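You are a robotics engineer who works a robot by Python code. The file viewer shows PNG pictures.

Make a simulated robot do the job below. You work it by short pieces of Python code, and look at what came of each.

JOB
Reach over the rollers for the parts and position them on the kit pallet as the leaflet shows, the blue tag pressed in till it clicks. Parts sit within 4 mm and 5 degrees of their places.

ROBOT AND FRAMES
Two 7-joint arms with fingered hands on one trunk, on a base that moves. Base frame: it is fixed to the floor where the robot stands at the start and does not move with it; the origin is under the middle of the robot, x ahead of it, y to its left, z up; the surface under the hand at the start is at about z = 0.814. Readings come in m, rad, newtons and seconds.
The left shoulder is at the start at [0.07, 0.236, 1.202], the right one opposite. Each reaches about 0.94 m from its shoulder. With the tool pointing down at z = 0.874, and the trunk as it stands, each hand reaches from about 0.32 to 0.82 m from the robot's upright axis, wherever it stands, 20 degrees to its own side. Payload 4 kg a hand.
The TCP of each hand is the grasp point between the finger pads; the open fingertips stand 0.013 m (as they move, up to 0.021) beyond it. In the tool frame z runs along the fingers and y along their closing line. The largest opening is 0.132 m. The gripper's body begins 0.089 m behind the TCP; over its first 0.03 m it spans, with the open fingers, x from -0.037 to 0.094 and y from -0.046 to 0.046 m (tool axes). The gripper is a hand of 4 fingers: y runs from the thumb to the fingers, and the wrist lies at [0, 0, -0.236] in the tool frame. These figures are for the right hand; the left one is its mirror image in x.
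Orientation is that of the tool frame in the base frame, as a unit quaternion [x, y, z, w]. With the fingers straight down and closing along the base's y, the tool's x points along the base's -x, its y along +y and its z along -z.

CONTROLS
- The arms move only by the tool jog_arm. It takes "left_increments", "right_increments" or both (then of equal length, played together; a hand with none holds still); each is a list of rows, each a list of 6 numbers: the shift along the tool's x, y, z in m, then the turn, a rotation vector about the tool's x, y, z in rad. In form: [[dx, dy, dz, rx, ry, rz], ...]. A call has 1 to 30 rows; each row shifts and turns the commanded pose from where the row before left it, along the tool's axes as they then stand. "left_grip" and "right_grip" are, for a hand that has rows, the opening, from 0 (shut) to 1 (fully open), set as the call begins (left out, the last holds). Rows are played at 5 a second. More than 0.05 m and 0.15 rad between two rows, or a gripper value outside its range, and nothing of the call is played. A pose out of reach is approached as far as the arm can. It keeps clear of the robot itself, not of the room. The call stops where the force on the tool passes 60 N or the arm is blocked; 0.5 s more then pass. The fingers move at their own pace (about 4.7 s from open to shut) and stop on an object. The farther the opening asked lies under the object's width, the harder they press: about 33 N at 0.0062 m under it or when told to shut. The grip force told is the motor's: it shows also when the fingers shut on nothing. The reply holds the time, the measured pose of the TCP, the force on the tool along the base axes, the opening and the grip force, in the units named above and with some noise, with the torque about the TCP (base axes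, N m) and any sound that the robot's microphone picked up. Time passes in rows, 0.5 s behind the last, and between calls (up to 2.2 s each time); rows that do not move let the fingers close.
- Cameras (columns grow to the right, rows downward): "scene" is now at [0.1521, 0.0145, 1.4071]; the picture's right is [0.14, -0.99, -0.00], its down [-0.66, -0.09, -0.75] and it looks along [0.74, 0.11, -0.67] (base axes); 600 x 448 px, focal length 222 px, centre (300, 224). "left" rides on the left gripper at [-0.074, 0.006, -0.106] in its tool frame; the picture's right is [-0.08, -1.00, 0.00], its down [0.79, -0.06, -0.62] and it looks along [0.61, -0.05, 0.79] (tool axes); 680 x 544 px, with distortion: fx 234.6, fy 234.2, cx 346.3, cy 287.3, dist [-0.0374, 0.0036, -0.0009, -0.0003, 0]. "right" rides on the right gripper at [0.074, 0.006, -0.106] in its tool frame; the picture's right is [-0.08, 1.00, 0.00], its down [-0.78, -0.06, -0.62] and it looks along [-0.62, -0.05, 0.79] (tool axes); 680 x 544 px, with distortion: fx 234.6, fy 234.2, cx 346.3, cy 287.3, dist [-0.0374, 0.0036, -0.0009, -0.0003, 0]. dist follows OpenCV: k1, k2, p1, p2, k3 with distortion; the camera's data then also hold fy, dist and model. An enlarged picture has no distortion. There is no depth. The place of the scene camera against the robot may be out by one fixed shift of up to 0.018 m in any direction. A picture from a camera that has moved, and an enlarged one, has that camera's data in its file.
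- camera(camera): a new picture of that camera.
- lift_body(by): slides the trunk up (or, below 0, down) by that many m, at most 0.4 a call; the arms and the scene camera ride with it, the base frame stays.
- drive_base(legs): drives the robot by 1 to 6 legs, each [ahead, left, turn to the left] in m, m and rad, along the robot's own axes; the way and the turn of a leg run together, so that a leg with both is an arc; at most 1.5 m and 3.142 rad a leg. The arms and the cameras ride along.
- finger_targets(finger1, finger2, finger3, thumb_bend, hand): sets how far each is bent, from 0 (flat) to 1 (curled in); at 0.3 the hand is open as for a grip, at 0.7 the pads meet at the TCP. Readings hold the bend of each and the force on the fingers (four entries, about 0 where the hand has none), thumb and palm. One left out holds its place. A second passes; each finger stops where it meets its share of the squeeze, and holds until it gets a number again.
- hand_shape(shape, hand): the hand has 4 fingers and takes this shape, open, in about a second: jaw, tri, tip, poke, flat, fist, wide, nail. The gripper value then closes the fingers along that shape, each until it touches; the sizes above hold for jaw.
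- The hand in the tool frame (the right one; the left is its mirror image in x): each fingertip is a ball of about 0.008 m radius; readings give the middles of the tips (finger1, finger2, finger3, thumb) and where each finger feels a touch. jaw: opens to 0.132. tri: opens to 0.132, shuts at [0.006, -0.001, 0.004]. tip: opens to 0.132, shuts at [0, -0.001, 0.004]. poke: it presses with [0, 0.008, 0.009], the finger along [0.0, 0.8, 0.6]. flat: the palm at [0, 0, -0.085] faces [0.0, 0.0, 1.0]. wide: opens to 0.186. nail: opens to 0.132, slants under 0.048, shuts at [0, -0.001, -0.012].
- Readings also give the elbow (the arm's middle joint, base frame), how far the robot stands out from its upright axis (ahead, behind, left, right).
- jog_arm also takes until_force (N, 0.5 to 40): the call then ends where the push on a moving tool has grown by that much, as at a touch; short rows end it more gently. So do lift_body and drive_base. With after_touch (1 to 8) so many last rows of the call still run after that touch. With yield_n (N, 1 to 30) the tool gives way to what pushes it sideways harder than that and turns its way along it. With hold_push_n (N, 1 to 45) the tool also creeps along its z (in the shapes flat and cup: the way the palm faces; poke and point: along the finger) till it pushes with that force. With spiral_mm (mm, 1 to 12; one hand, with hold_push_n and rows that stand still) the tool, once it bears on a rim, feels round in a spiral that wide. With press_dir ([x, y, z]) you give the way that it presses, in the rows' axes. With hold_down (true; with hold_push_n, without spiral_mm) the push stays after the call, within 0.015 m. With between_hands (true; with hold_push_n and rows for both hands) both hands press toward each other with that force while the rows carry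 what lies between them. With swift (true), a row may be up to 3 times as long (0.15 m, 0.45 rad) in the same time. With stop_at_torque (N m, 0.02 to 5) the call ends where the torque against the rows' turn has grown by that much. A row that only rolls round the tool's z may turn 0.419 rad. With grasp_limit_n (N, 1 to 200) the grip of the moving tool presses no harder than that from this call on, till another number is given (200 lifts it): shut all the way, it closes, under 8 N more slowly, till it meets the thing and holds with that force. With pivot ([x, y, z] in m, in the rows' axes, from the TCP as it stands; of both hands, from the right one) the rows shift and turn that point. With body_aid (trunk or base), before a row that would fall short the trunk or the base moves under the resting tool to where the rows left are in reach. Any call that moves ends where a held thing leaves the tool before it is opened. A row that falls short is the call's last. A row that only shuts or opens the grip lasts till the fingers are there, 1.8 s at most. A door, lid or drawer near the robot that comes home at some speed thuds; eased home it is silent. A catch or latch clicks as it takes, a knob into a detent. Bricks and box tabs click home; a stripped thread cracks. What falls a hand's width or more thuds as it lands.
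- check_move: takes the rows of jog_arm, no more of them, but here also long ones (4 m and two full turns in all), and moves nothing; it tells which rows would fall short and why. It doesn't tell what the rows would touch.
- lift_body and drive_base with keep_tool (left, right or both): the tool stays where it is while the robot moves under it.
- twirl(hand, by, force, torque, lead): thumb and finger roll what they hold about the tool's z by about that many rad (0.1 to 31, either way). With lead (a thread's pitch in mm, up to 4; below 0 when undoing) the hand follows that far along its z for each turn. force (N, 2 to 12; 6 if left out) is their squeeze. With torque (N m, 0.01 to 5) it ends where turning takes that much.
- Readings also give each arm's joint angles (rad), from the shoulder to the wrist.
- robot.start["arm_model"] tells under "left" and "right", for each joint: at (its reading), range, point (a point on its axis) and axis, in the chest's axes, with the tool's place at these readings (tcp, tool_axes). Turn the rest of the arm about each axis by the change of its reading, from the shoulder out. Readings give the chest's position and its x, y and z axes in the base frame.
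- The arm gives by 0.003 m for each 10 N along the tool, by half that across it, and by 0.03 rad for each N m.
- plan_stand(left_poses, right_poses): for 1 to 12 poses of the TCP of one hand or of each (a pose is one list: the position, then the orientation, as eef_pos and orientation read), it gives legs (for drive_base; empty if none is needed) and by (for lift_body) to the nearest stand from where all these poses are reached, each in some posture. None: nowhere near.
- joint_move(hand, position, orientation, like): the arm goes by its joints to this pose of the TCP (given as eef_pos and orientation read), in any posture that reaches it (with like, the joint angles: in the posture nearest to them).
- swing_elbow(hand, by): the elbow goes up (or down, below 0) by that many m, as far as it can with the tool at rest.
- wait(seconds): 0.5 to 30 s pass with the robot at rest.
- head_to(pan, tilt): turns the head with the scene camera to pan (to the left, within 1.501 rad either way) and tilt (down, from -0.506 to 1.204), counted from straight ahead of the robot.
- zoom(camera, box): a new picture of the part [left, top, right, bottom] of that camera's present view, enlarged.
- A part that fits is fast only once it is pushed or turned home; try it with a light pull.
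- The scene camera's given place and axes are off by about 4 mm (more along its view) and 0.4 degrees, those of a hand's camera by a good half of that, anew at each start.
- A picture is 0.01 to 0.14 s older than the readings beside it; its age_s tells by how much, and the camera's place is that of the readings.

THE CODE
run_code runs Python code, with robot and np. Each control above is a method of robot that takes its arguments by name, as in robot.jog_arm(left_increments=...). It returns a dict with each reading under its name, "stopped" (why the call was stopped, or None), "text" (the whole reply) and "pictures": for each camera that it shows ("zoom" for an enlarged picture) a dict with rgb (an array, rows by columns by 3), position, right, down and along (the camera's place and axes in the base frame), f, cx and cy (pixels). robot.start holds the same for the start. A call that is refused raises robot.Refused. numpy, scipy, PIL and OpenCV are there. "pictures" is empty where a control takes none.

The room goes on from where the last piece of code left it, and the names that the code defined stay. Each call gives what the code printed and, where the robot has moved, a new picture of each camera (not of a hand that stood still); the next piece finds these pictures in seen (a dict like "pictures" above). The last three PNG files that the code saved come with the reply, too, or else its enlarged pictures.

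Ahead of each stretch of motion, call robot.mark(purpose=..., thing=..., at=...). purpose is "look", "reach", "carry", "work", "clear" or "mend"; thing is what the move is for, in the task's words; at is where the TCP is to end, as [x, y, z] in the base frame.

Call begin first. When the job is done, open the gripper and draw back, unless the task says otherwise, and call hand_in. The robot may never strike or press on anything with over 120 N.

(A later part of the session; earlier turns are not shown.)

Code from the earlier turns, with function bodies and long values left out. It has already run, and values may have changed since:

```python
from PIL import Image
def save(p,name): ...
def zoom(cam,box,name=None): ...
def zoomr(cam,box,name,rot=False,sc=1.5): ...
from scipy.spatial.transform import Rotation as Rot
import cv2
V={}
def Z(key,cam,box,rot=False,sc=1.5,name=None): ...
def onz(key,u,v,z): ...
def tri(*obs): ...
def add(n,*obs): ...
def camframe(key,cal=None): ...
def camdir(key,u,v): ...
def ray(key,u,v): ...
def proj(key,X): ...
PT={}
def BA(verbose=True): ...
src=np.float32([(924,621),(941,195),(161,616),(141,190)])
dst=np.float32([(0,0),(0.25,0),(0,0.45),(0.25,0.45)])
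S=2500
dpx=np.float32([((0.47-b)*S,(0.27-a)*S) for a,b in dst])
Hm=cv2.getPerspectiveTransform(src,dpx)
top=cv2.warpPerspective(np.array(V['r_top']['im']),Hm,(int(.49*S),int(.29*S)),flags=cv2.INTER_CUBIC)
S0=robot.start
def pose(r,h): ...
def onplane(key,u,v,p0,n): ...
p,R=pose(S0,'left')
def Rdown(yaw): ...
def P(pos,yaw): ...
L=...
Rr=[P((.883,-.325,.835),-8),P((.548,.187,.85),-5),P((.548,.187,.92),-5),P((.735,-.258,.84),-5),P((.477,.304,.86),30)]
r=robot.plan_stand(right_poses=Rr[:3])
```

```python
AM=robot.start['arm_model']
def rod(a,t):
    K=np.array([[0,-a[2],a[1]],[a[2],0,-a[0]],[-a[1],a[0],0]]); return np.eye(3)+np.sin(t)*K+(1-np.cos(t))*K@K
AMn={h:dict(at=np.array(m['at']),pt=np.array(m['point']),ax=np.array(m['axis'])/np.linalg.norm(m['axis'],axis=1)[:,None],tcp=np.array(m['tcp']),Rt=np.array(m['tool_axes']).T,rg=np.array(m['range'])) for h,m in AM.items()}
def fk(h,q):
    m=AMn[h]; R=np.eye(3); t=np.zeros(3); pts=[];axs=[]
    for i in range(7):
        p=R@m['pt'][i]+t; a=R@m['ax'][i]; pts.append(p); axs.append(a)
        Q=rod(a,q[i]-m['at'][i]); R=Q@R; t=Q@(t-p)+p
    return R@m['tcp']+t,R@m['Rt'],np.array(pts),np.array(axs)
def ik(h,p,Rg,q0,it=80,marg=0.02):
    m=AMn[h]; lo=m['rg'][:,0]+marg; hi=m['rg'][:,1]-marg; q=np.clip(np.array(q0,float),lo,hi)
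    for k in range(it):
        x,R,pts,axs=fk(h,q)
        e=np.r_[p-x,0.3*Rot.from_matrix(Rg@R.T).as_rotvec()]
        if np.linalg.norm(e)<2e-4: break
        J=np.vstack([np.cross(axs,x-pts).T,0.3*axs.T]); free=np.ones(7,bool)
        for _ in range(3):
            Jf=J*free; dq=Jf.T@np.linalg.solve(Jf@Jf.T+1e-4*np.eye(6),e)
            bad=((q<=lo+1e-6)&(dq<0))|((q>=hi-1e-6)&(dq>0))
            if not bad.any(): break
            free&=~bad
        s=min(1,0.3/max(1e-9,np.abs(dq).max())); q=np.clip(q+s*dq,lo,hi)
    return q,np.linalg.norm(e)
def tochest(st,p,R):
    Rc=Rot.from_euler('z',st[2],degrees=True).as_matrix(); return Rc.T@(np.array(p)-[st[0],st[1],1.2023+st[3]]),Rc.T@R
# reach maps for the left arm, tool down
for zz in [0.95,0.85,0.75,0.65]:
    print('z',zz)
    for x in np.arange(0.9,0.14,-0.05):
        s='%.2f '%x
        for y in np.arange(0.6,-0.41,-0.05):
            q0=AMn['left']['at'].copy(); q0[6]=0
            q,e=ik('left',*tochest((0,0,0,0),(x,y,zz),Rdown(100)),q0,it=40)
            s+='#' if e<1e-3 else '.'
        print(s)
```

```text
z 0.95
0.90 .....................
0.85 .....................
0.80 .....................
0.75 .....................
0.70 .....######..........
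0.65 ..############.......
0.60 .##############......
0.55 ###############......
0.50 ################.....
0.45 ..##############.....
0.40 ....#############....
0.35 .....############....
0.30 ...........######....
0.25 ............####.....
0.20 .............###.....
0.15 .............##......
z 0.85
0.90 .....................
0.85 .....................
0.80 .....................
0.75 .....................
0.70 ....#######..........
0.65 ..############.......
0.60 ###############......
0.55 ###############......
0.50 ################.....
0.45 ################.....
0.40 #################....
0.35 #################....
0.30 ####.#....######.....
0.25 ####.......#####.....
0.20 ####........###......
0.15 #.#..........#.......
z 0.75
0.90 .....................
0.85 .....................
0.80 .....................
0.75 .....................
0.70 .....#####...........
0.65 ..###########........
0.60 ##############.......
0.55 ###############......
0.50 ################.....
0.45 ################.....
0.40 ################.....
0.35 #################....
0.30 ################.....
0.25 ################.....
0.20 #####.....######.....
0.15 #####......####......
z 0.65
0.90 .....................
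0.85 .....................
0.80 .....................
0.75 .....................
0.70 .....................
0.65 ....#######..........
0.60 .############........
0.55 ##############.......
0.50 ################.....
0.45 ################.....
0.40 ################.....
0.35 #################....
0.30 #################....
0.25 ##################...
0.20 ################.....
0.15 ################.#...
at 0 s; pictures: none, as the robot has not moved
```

```python
import time
rng=np.random.default_rng(0)
def iks(h,p,R,n=12,first=False):
    m=AMn[h]; out=[]
    for k in range(n):
        q0=rng.uniform(m['rg'][:,0],m['rg'][:,1]) if k else m['at']
        q,e=ik(h,p,R,q0,it=50)
        if e<1e-3:
            out.append(q)
            if first: break
    return out
t=time.time()
for pos in [(0.76,0.22,0.95),(0.72,0.22,0.95),(0.42,0.26,0.97),(0.35,0.26,1.02),(0.3,0.0,0.85),(0.26,0.3,0.87)]:
    s=iks('left',*tochest((0,0,0,0),pos,Rdown(80)),n=40)
    print(pos,len(s))
    for q in sorted(s,key=lambda q:fk('left',q)[2][3][2])[::max(1,len(s)//7)]: print('   ',np.round(q,2),'elbow',np.round(fk('left',q)[2][3],2))
print(time.time()-t)
```

```text
(0.76, 0.22, 0.95) 5
    [ 1.25 -0.02 -0.01  0.58  0.01 -1.83  2.98] elbow [ 0.41  0.23 -0.08]
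    [ 1.25 -0.02 -0.02  0.58  0.04 -1.83  2.95] elbow [ 0.41  0.23 -0.08]
    [ 1.25 -0.02 -0.01  0.58  0.01 -1.83  2.98] elbow [ 0.41  0.23 -0.08]
    [ 1.25 -0.02 -0.01  0.58  0.02 -1.83  2.97] elbow [ 0.41  0.23 -0.08]
    [ 1.25 -0.02 -0.03  0.57  0.09 -1.83  2.91] elbow [ 0.41  0.23 -0.08]
(0.72, 0.22, 0.95) 0
(0.42, 0.26, 0.97) 11
    [ 2.12  0.94 -1.98  2.21 -1.42  0.29 -0.52] elbow [0.27 0.5  0.11]
    [ 2.14  0.94 -2.    2.21 -1.41  0.29 -0.52] elbow [0.26 0.5  0.11]
    [ 2.16  0.93 -2.02  2.21 -1.4   0.29 -0.52] elbow [0.26 0.5  0.12]
    [ 2.17  0.93 -2.04  2.21 -1.38  0.3  -0.52] elbow [0.26 0.5  0.12]
    [ 2.18  0.93 -2.06  2.22 -1.37  0.3  -0.51] elbow [0.26 0.5  0.12]
    [-0.95  2.22  1.08  2.22 -1.37  0.3  -0.51] elbow [0.26 0.5  0.12]
    [ 2.25  0.9  -2.15  2.22 -1.31  0.31 -0.51] elbow [0.26 0.49 0.14]
    [-0.74  2.32  0.79  2.23 -1.16  0.35 -0.48] elbow [0.25 0.48 0.17]
    [-0.54  2.51  0.47  2.25 -0.84  0.41 -0.43] elbow [0.24 0.43 0.24]
    [-0.52  2.55  0.43  2.25 -0.79  0.42 -0.42] elbow [0.24 0.42 0.24]
    [-0.52  2.55  0.43  2.25 -0.79  0.42 -0.42] elbow [0.24 0.42 0.24]
(0.35, 0.26, 1.02) 14
    [ 2.38  1.02 -1.99  2.45 -1.45  0.48 -0.37] elbow [0.22 0.52 0.14]
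    [ 2.46  1.   -2.09  2.45 -1.39  0.48 -0.37] elbow [0.21 0.51 0.15]
    [-0.61  2.16  0.96  2.46 -1.33  0.49 -0.37] elbow [0.2  0.51 0.17]
    [-0.45  2.25  0.75  2.46 -1.18  0.5  -0.36] elbow [0.19 0.49 0.2 ]
    [-0.42  2.26  0.71  2.46 -1.15  0.51 -0.36] elbow [0.18 0.49 0.21]
    [-0.4   2.28  0.68  2.46 -1.12  0.51 -0.36] elbow [0.18 0.49 0.21]
    [ 2.79  0.82 -2.54  2.46 -1.05  0.51 -0.35] elbow [0.17 0.48 0.23]
(0.3, 0.0, 0.85) 6
    [ 1.58  0.14 -1.73  2.22 -1.44 -0.08  0.33] elbow [0.41 0.25 0.  ]
    [ 1.58  0.14 -1.73  2.22 -1.44 -0.08  0.33] elbow [0.41 0.25 0.  ]
    [ 1.64  0.13 -1.78  2.23 -1.37 -0.06  0.34] elbow [0.41 0.25 0.02]
    [ 1.72  0.12 -1.84  2.23 -1.28 -0.04  0.35] elbow [0.41 0.25 0.04]
    [ 1.79  0.1  -1.9   2.24 -1.19 -0.02  0.36] elbow [0.41 0.24 0.07]
    [ 1.82  0.08 -1.93  2.24 -1.15 -0.01  0.37] elbow [0.41 0.23 0.08]
(0.26, 0.3, 0.87) 0
4.3351054191589355
at 0 s; pictures: none, as the robot has not moved
```

```python
print('torso bottom',onplane('l_base',560,768,(0.0,0,0),np.array([1.,0,0])),onplane('l_base',560,768,(-0.08,0,0),np.array([1.,0,0])),onplane('l_base',480,300,(0,0,.28),np.array([0,0,1.])))
# margin map for the left arm (tool down; roll is free)
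def best_margin(h,p,R):
    q0=AMn[h]['at'].copy(); q0[6]=0; best=-1
    for mg in [0.02,0.1,0.2,0.3]:
        q,e=ik(h,p,R,q0,it=30,marg=mg)
        if e>1e-3: break
        best=mg; q0=q
    return best
xs=np.arange(0.15,0.76,0.05); ys=np.arange(-0.3,0.61,0.05); zs=[0.6,0.7,0.8,0.9]
t=time.time()
MM=np.array([[[best_margin('left',*tochest((0,0,0,0),(x,y,z),Rdown(100))) for z in zs] for y in ys] for x in xs])
print(time.time()-t)
for k,z in enumerate(zs):
    print('z',z,' y from 0.6 to -0.3')
    for i in range(len(xs))[::-1]: print('%.2f '%xs[i]+''.join({-1:'.',0.02:'0',0.1:'1',0.2:'2',0.3:'3'}[v] for v in MM[i,::-1,k]))
```

```text
torso bottom [0.     0.0402 0.9689] [-0.08    0.0143  0.9318] [-0.0457  0.0151  0.28  ]
12.429622173309326
z 0.6  y from 0.6 to -0.3
0.75 ...................
0.70 ...................
0.65 ......000..........
0.60 ..0333333332.......
0.55 .3333333333320.....
0.50 3333333333333310...
0.45 3333333333333221...
0.40 33333333333333210..
0.35 33333333333333210..
0.30 33333333333333211..
0.25 333333333333332110.
0.20 333333333333332120.
0.15 033333333333321121.
z 0.7  y from 0.6 to -0.3
0.75 ...................
0.70 ...................
0.65 ...233333332.......
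0.60 .3333333333320.....
0.55 333333333333321....
0.50 3333333333333320...
0.45 3333333333333321...
0.40 3333333333333321...
0.35 33333333333333210..
0.30 33333322233333210..
0.25 3333322112233210...
0.20 3333211001123210...
0.15 333210000012210....
z 0.8  y from 0.6 to -0.3
0.75 ...................
0.70 .....133320........
0.65 ..23333333331......
0.60 13333333333332.....
0.55 333333333333331....
0.50 3333333333333321...
0.45 3233333333333321...
0.40 22222333333333210..
0.35 33122222222333210..
0.30 3333110000123321...
0.25 33310.....012210...
0.20 3321.......0110....
0.15 3310........00.....
z 0.9  y from 0.6 to -0.3
0.75 ...................
0.70 ....0222222........
0.65 ..122223333320.....
0.60 122222333333320....
0.55 122222333333332....
0.50 1112222333333321...
0.45 0011122333333321...
0.40 ...01122223333310..
0.35 ....0100011233210..
0.30 .3........012321...
0.25 33..........1220...
0.20 .2..........011....
0.15 .............1.....
at 0 s; pictures: none, as the robot has not moved
```

```python
def margin(h,st,pos,yaw):
    p,R=tochest(st,pos,Rdown(yaw)); q0=AMn[h]['at'].copy(); q0[6]=0; best=-1; qb=None
    for mg in [0.02,0.06,0.1,0.15,0.2,0.3]:
        q,e=ik(h,p,R,q0,it=40,marg=mg)
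        if e>1e-3: break
        best=mg; q0=q; qb=q
    return best,qb
T=[('left',(.964,.31,.945),73),('left',(.964,.31,1.03),73),('left',(.615,.365,.96),85),('left',(.615,.365,1.0),85),('left',(.783,.245,.838),85),('left',(.534,.081,.85),175),('left',(.534,.081,.90),175),('left',(.745,-.089,.85),85),
('right',(.883,-.325,.838),-8),('right',(.548,.187,.85),-5),('right',(.548,.187,.90),-5),('right',(.735,-.258,.84),-5)]
for st in [(0.27,0.06,-3,0.2),(0.27,0.06,0,0.2),(0.28,0.06,0,0.2),(0.28,0.06,3,0.2),(0.28,0.06,0,0.17),(0.285,0.08,0,0.19),(0.29,0.06,5,0.19)]:
    o=[margin(h,st,p,y) for h,p,y in T]
    print(st,[m for m,q in o],[None if o[i][1] is None else round(o[i][1][3],2) for i in (0,8)])
print([None if q is None else round(q[6],2) for m,q in o])
print(onz('l_base',315,165,.2),onz('l_base',678,185,.2))
```

```text
(0.27, 0.06, -3, 0.2) [0.3, 0.3, 0.2, 0.15, 0.3, 0.3, 0.3, 0.1, 0.3, 0.15, 0.1, 0.3] [np.float64(0.67), np.float64(0.67)]
(0.27, 0.06, 0, 0.2) [0.3, 0.3, 0.2, 0.2, 0.3, 0.3, 0.3, 0.06, 0.3, 0.15, 0.15, 0.3] [np.float64(0.38), np.float64(0.79)]
(0.28, 0.06, 0, 0.2) [0.3, 0.3, 0.2, 0.15, 0.3, 0.3, 0.3, 0.06, 0.3, 0.15, 0.15, 0.3] [np.float64(0.64), np.float64(0.87)]
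(0.28, 0.06, 3, 0.2) [0.2, 0.3, 0.2, 0.2, 0.3, 0.3, 0.3, 0.02, 0.3, 0.2, 0.15, 0.3] [np.float64(0.46), np.float64(0.95)]
(0.28, 0.06, 0, 0.17) [0.3, 0.3, 0.2, 0.1, 0.3, 0.3, 0.3, 0.1, 0.3, 0.15, 0.1, 0.3] [np.float64(0.74), np.float64(0.97)]
(0.285, 0.08, 0, 0.19) [0.3, 0.3, 0.2, 0.1, 0.3, 0.3, 0.3, 0.02, 0.3, 0.2, 0.15, 0.3] [np.float64(0.74), np.float64(0.9)]
(0.29, 0.06, 5, 0.19) [0.3, 0.3, 0.2, 0.15, 0.3, 0.3, 0.3, -1, 0.3, 0.2, 0.15, 0.3] [np.float64(0.44), np.float64(1.09)]
[np.float64(-1.37), np.float64(-1.26), np.float64(-0.56), np.float64(-0.51), np.float64(-0.58), np.float64(1.79), np.float64(1.91), None, np.float64(0.72), np.float64(2.02), np.float64(2.19), np.float64(0.91)]
[0.1067 0.2659 0.2   ] [ 0.1194 -0.252   0.2   ]
at 0 s; pictures: none, as the robot has not moved
```

```python
def brief(r,hs=('left','right')):
    print('t',r['time'],'stopped',r['stopped'],'base',r['robot x, y, heading'],'chest',r['chest position'])
    for h in hs:
        p,R=pose(r,h); e=Rot.from_matrix(R@np.diag([-1.,1,-1])).as_euler('xyz',degrees=True)
        print(h,p,'rpy',np.round(e,2),'F',r[h+'_ft_force'],'T',r[h+'_wrist_torque'],'w',r[h+'_gripper_width'],'gf',r[h+'_gripper_force'],'ff',r[h+'_finger forces'],'q',r[h+'_joint angles'])
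    known=set(robot.start.keys())
    for k in r:
        if k not in known: print('  ',k,':',r[k])
robot.mark(purpose='reach',thing='black housing on the bench behind the rollers',at=[0.72,0.24,1.10])
r=robot.lift_body(by=0.19,keep_tool='both'); brief(r)
r=robot.drive_base(legs=[[0.275,0.068,-0.05]]); brief(r); LAST=r
print(r['text'])
```

```text
t 3.4 stopped None base [0.0042, 0.0004, -0.001] chest [0.0057, 0.0004, 1.391]
left [0.4421 0.2017 1.1011] rpy [-0.11  0.11 -0.  ] F [0.5, 0.5, 0.1] T [-0.02, 0.0, 0.04] w 0.1318 gf 0.1 ff [0.0, 0.0, 0.0, 0.0, 0.0, 0.0] q [2.063, 0.723, -2.115, 2.162, -1.203, 0.188, -1.766]
right [ 0.5367 -0.1566  1.123 ] rpy [-0.11  0.11 -0.  ] F [-0.3, -0.2, 0.3] T [0.03, -0.02, 0.01] w 0.1319 gf 0.0 ff [0.1, 0.0, 0.0, 0.1, 0.1, 0.0] q [2.04, 0.49, -2.103, 1.775, -1.196, 0.34, 1.239]
t 5.9 stopped None base [0.2807, 0.0604, -0.051] chest [0.2828, 0.0603, 1.3914]
left [0.7292 0.2397 1.1014] rpy [ 0.    0.   -2.86] F [0.1, 0.2, -0.3] T [0.0, 0.02, 0.0] w 0.1318 gf 0.0 ff [0.0, 0.0, 0.0, 0.0, 0.0, 0.1] q [2.066, 0.726, -2.114, 2.166, -1.203, 0.19, -1.765]
right [ 0.805  -0.125   1.1251] rpy [-0.    0.11 -2.98] F [0.5, -0.1, 0.1] T [0.0, -0.01, 0.0] w 0.1319 gf 0.0 ff [0.1, 0.0, 0.0, 0.0, 0.0, 0.0] q [2.044, 0.492, -2.101, 1.778, -1.197, 0.342, 1.241]
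time: 5.9
left_eef_pos: [0.7292, 0.2397, 1.1014]
left_orientation: [0.025, 1.0, 0.0, 0.0]
left_ft_force: [0.1, 0.2, -0.3]
left_wrist_torque: [0.0, 0.02, 0.0]
left_gripper_width: 0.1318
left_gripper_force: 0.0
left_shape: jaw
left_bend: [0.3, 0.3, 0.3, 0.3]
left_finger forces: [0.0, 0.0, 0.0, 0.0, 0.0, 0.1]
left_fingertips: [[-0.0234, 0.0742, 0.0048], [0.0004, 0.0737, 0.0047], [0.0228, 0.074, 0.0047], [0.0001, -0.0764, 0.0031]]
left_joint angles: [2.066, 0.726, -2.114, 2.166, -1.203, 0.19, -1.765]
left_elbow: [0.6283, 0.4891, 1.5056]
right_eef_pos: [0.805, -0.125, 1.1251]
right_orientation: [0.026, 1.0, 0.0, -0.001]
right_ft_force: [0.5, -0.1, 0.1]
right_wrist_torque: [0.0, -0.01, 0.0]
right_gripper_width: 0.1319
right_gripper_force: 0.0
right_shape: jaw
right_bend: [0.3, 0.3, 0.3, 0.3]
right_finger forces: [0.1, 0.0, 0.0, 0.0, 0.0, 0.0]
right_fingertips: [[0.0226, 0.074, 0.0048], [0.0007, 0.074, 0.0049], [-0.0227, 0.0738, 0.0048], [-0.0001, -0.0752, 0.0045]]
right_joint angles: [2.044, 0.492, -2.101, 1.778, -1.197, 0.342, 1.241]
right_elbow: [0.6217, -0.3324, 1.5227]
trunk travel left (down, up): [-0.871, 0.069]
robot x, y, heading: [0.2807, 0.0604, -0.051]
stands out: [0.583, 0.288, 0.525, 0.454]
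chest position: [0.2828, 0.0603, 1.3914]
chest axes: [[0.9988, -0.0498, -0.0019], [0.0498, 0.9988, 0.0001], [0.0019, -0.0002, 1.0]]
head pan, tilt: [0.141, 0.726]
at 6 s; pictures: scene, right, left
```

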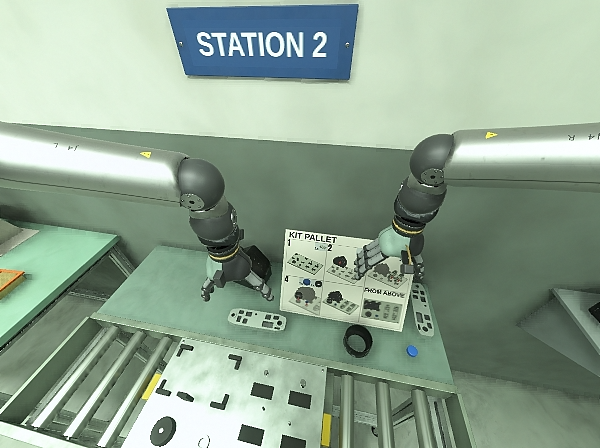

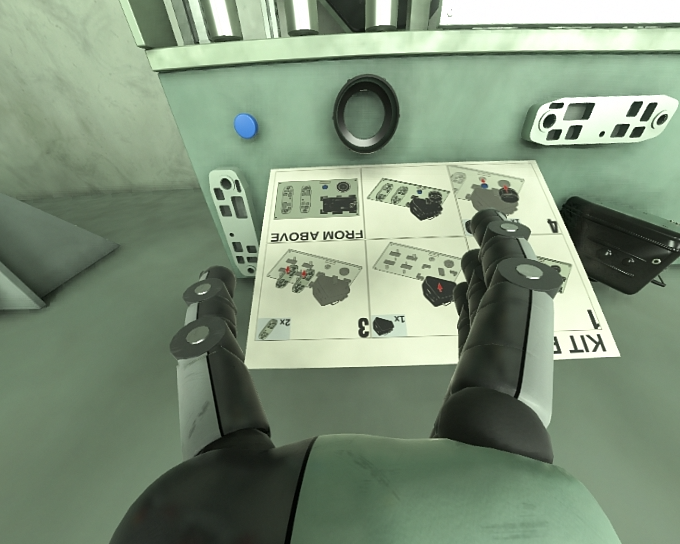

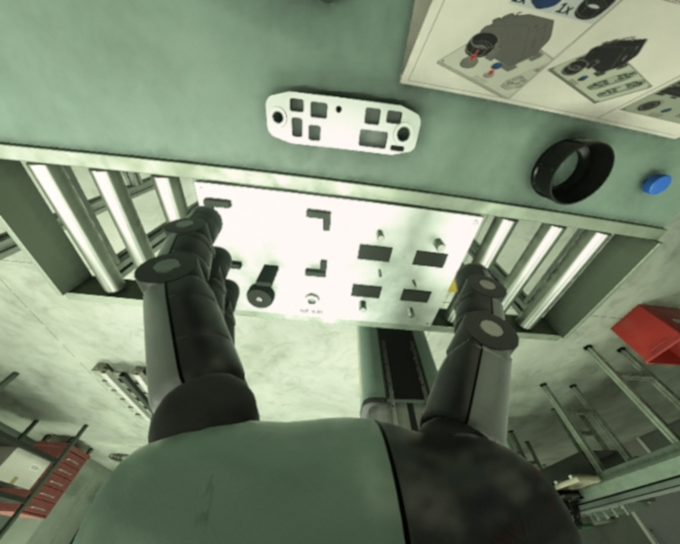

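```python
robot.mark(purpose='look',thing='kit pallet',at=[0.729,0.24,1.101])
r=robot.head_to(pan=0.2,tilt=1.1); LAST=r
def boxfor(cam,pts,pad=10):
    p=robot.camera(camera=cam)['pictures'][cam]
    d=(np.array(pts)-p['position'])@np.stack([p['right'],p['down'],p['along']],1)
    if 'dist' in p:
        K=np.array([[p['f'],0,p['cx']],[0,p['fy'],p['cy']],[0,0,1.]])
        uv=cv2.projectPoints(d,np.zeros(3),np.zeros(3),K,np.array(p['dist'],float))[0][:,0]
    else: uv=np.stack([p['cx']+p['f']*d[:,0]/d[:,2],p['cy']+p['f']*d[:,1]/d[:,2]],1)
    H,W=p['rgb'].shape[:2]
    lo=uv.min(0)-pad; hi=uv.max(0)+pad
    return [int(max(0,lo[0])),int(max(0,lo[1])),int(min(W,hi[0])),int(min(H,hi[1]))]
def ZP(key,cam,pts,pad=10,rot=False,sc=None):
    return Z(key,cam,boxfor(cam,pts,pad),rot=rot,sc=sc or (2 if cam=='scene' else 1.7))
ZP('s2_pins','scene',[PT[n] for n in ['scrNR','scrFR','An','Af','sock']],5)
ZP('l2_pins','left',[PT[n] for n in ['scrNR','scrFR','An','Af','sock']],10)
ZP('s2_left','scene',[PT[n] for n in ['scrNL','scrFL','An','Af','sock']],5)
```

```text
at 7 s; pictures: scene, s2_pins.png, l2_pins.png, s2_left.png
```

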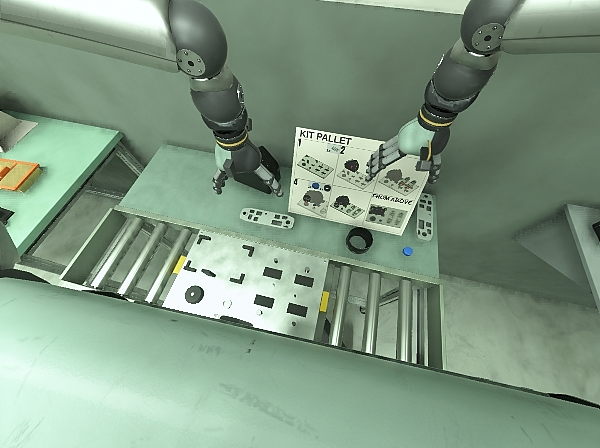

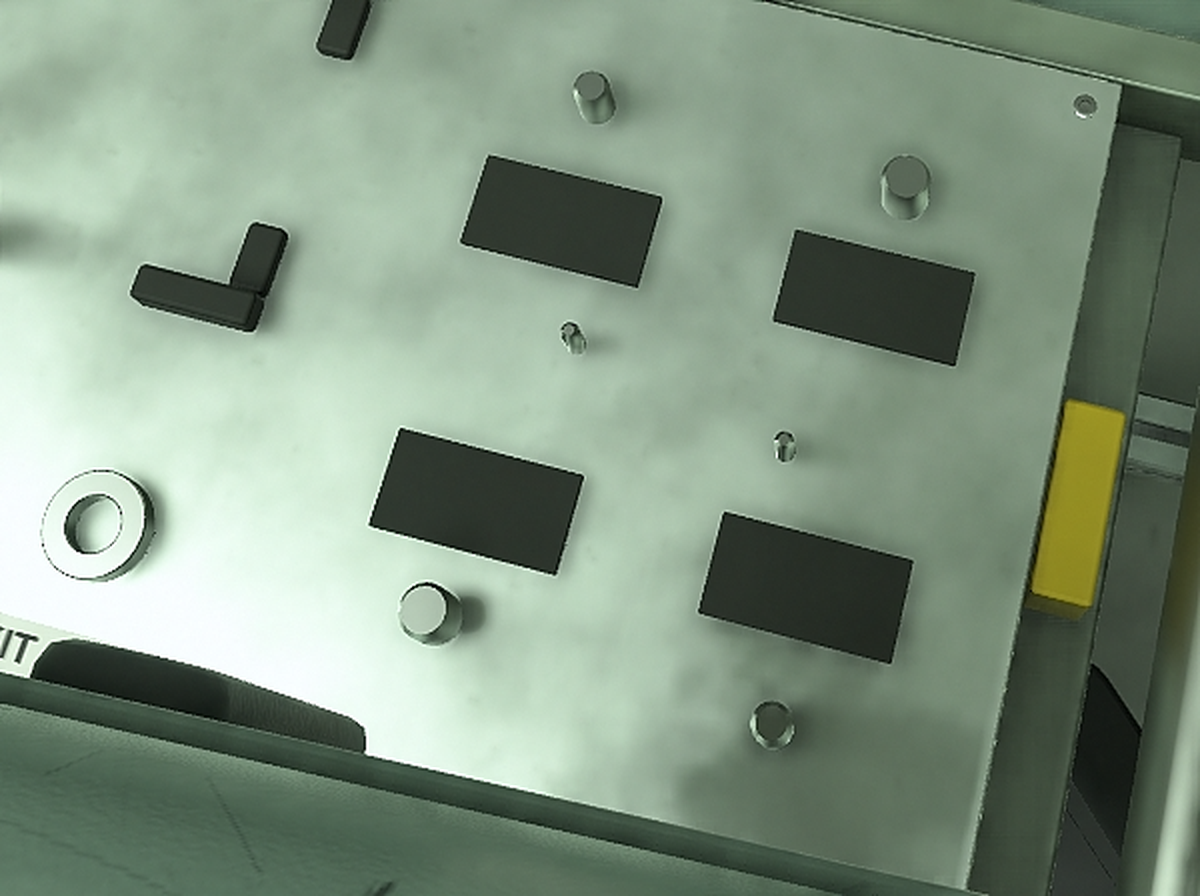

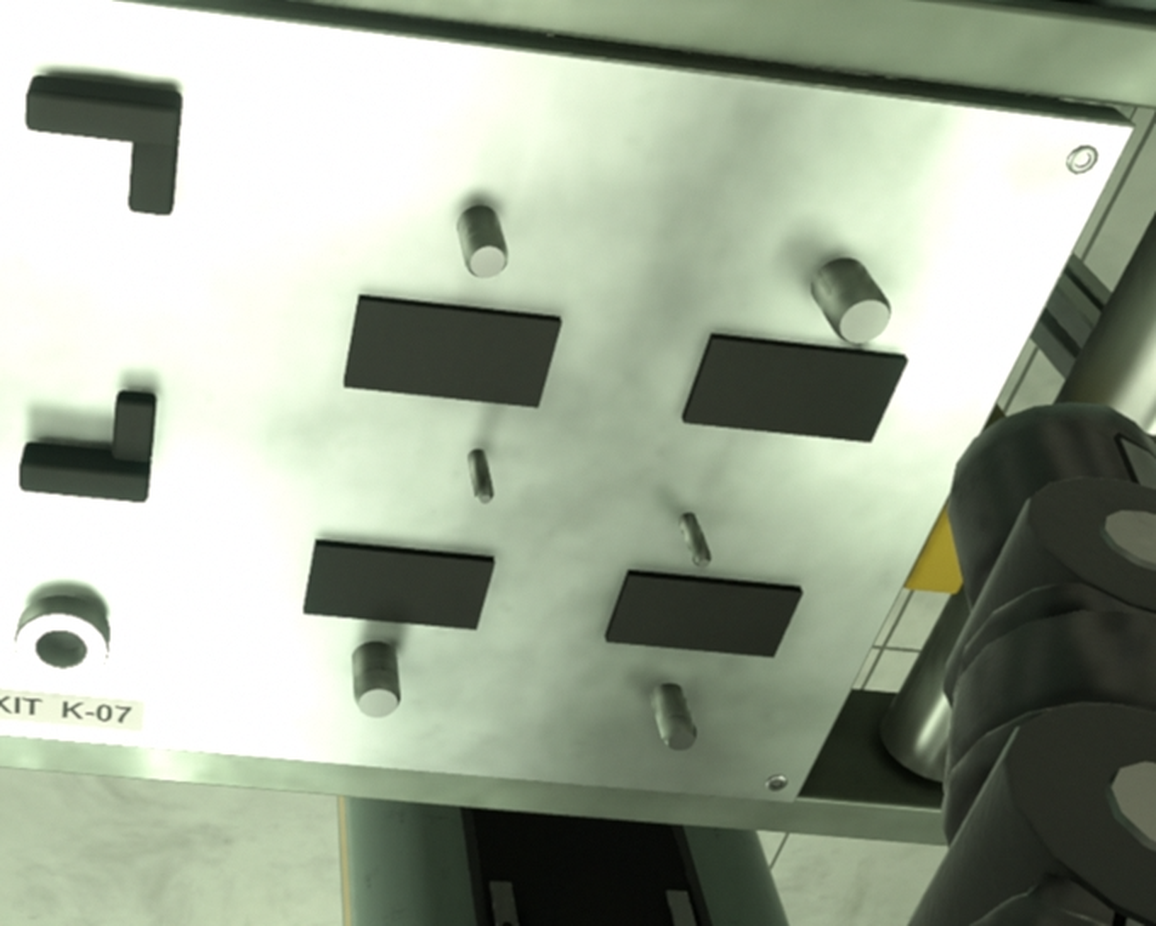

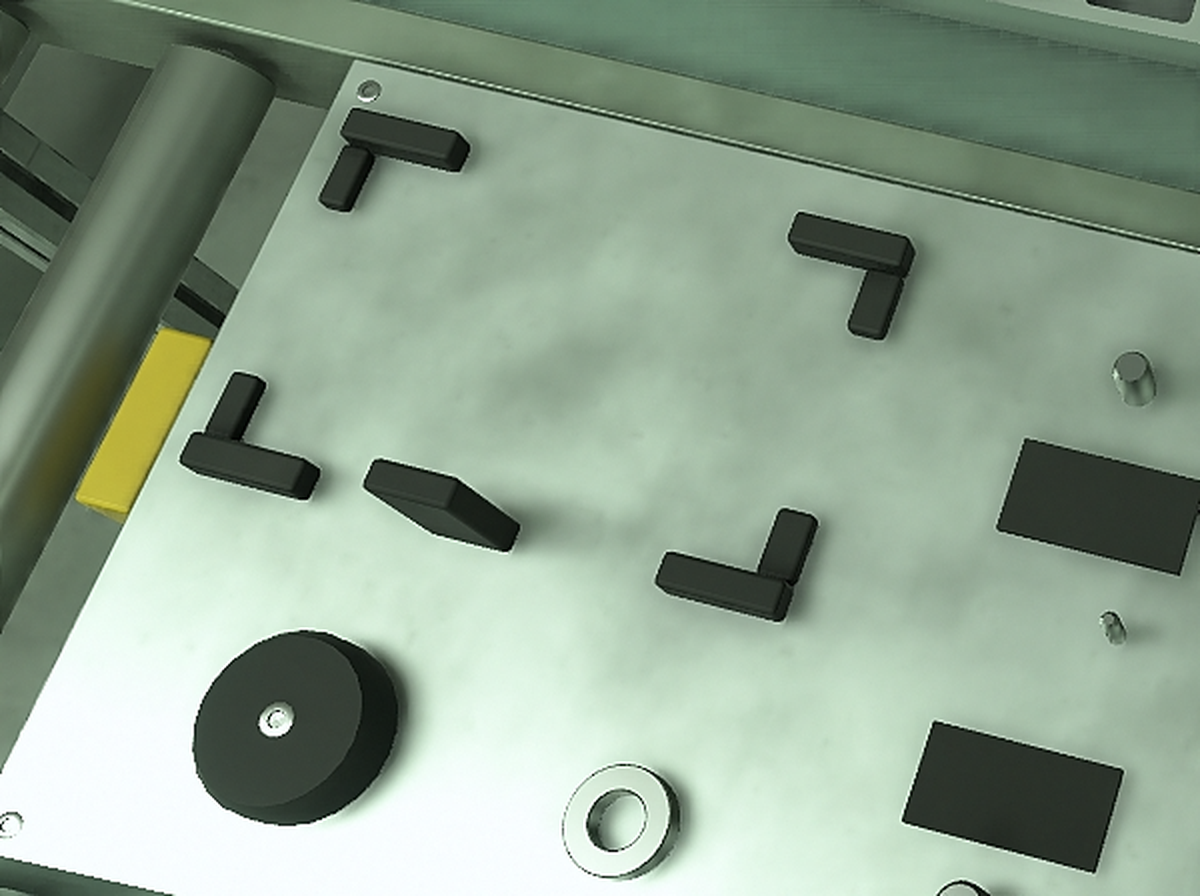

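```python
pp=[(0.7765,0.14,0.8434),(0.79,0.35,0.8434),(0.83,0.174,0.824),(0.75,0.25,0.84)]
ZP('s2_p1','scene',pp,8)
ZP('l2_p1','left',pp,10)
ZP('r2_p1','right',pp,10,rot=True)
```

```text
at 7 s; pictures: s2_p1.png, l2_p1.png, r2_p1.png
```

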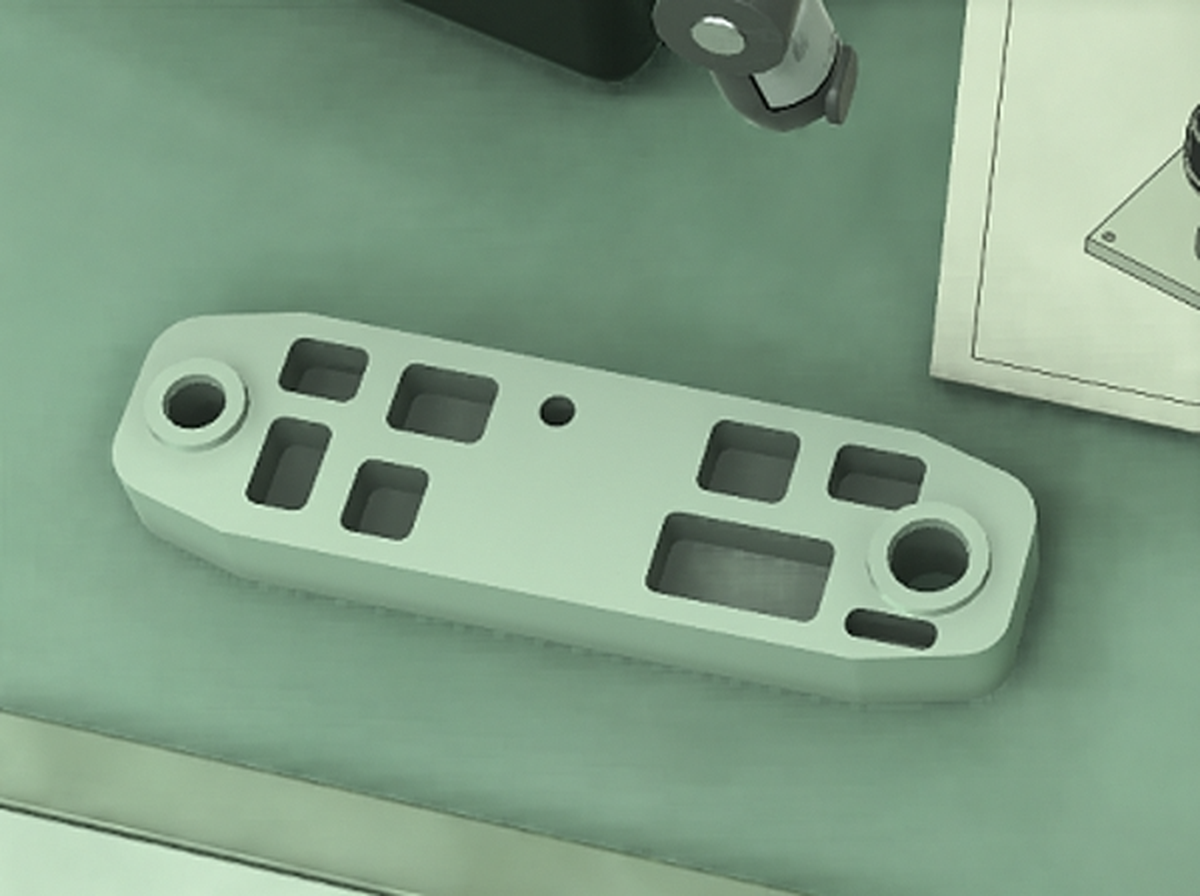

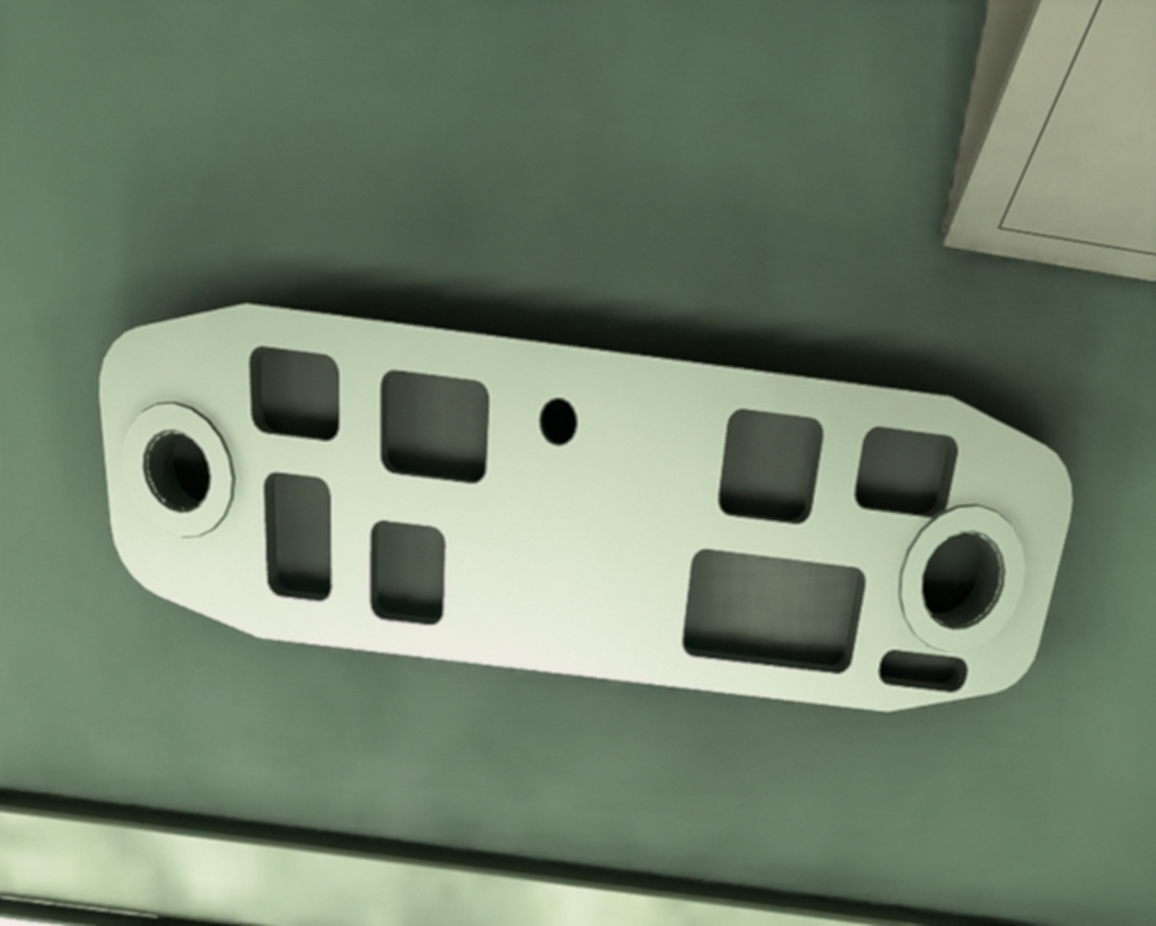

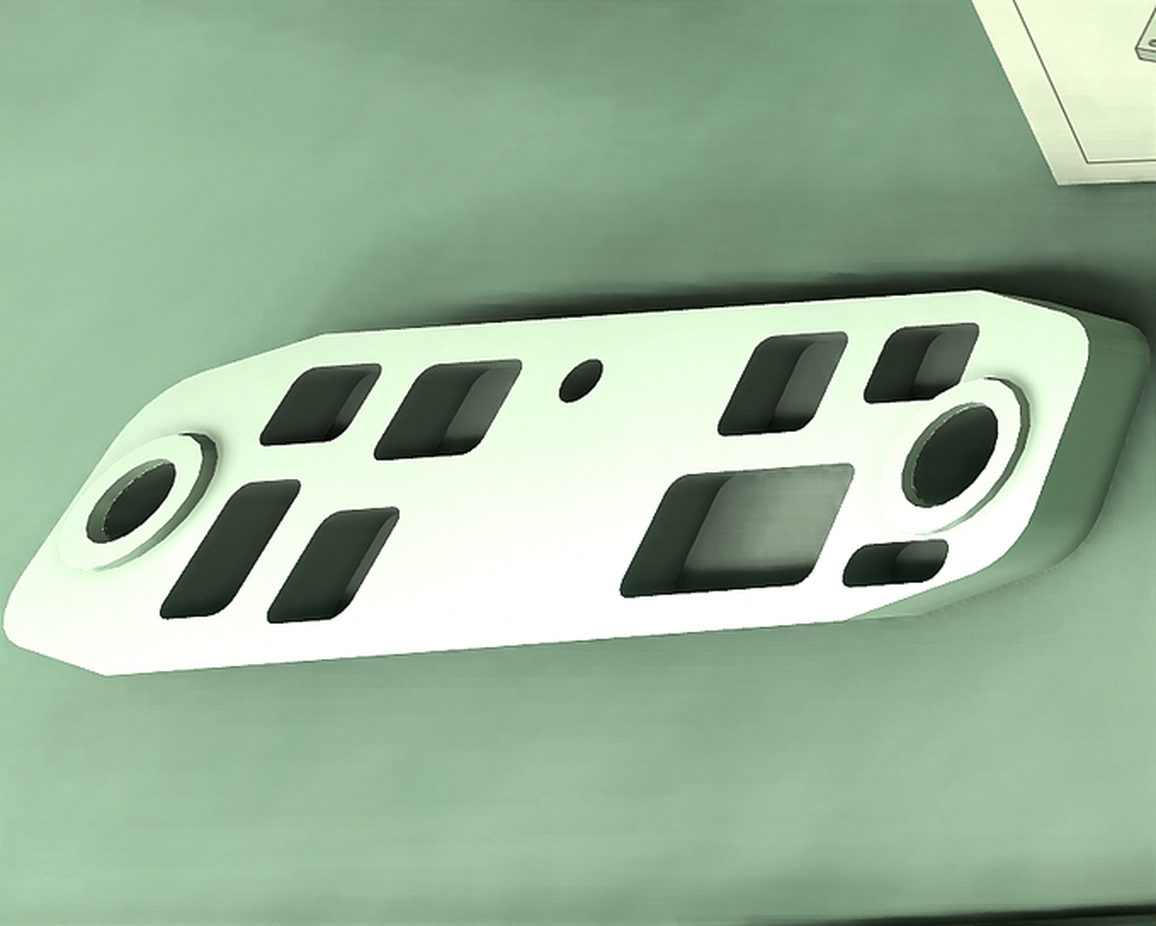

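```python
Z('r2_h','right',[550,185,680,305],rot=True,sc=1.7)
pp=[PT[n] for n in ['P2big','P2mid','tag','benchFR']]+[(0.745,-0.04,0.86),(0.70,-0.09,0.83)]
ZP('s2_p2','scene',pp,5)
ZP('r2_p2','right',pp,10,rot=True)
```

```text
at 7 s; pictures: r2_h.png, s2_p2.png, r2_p2.png
```

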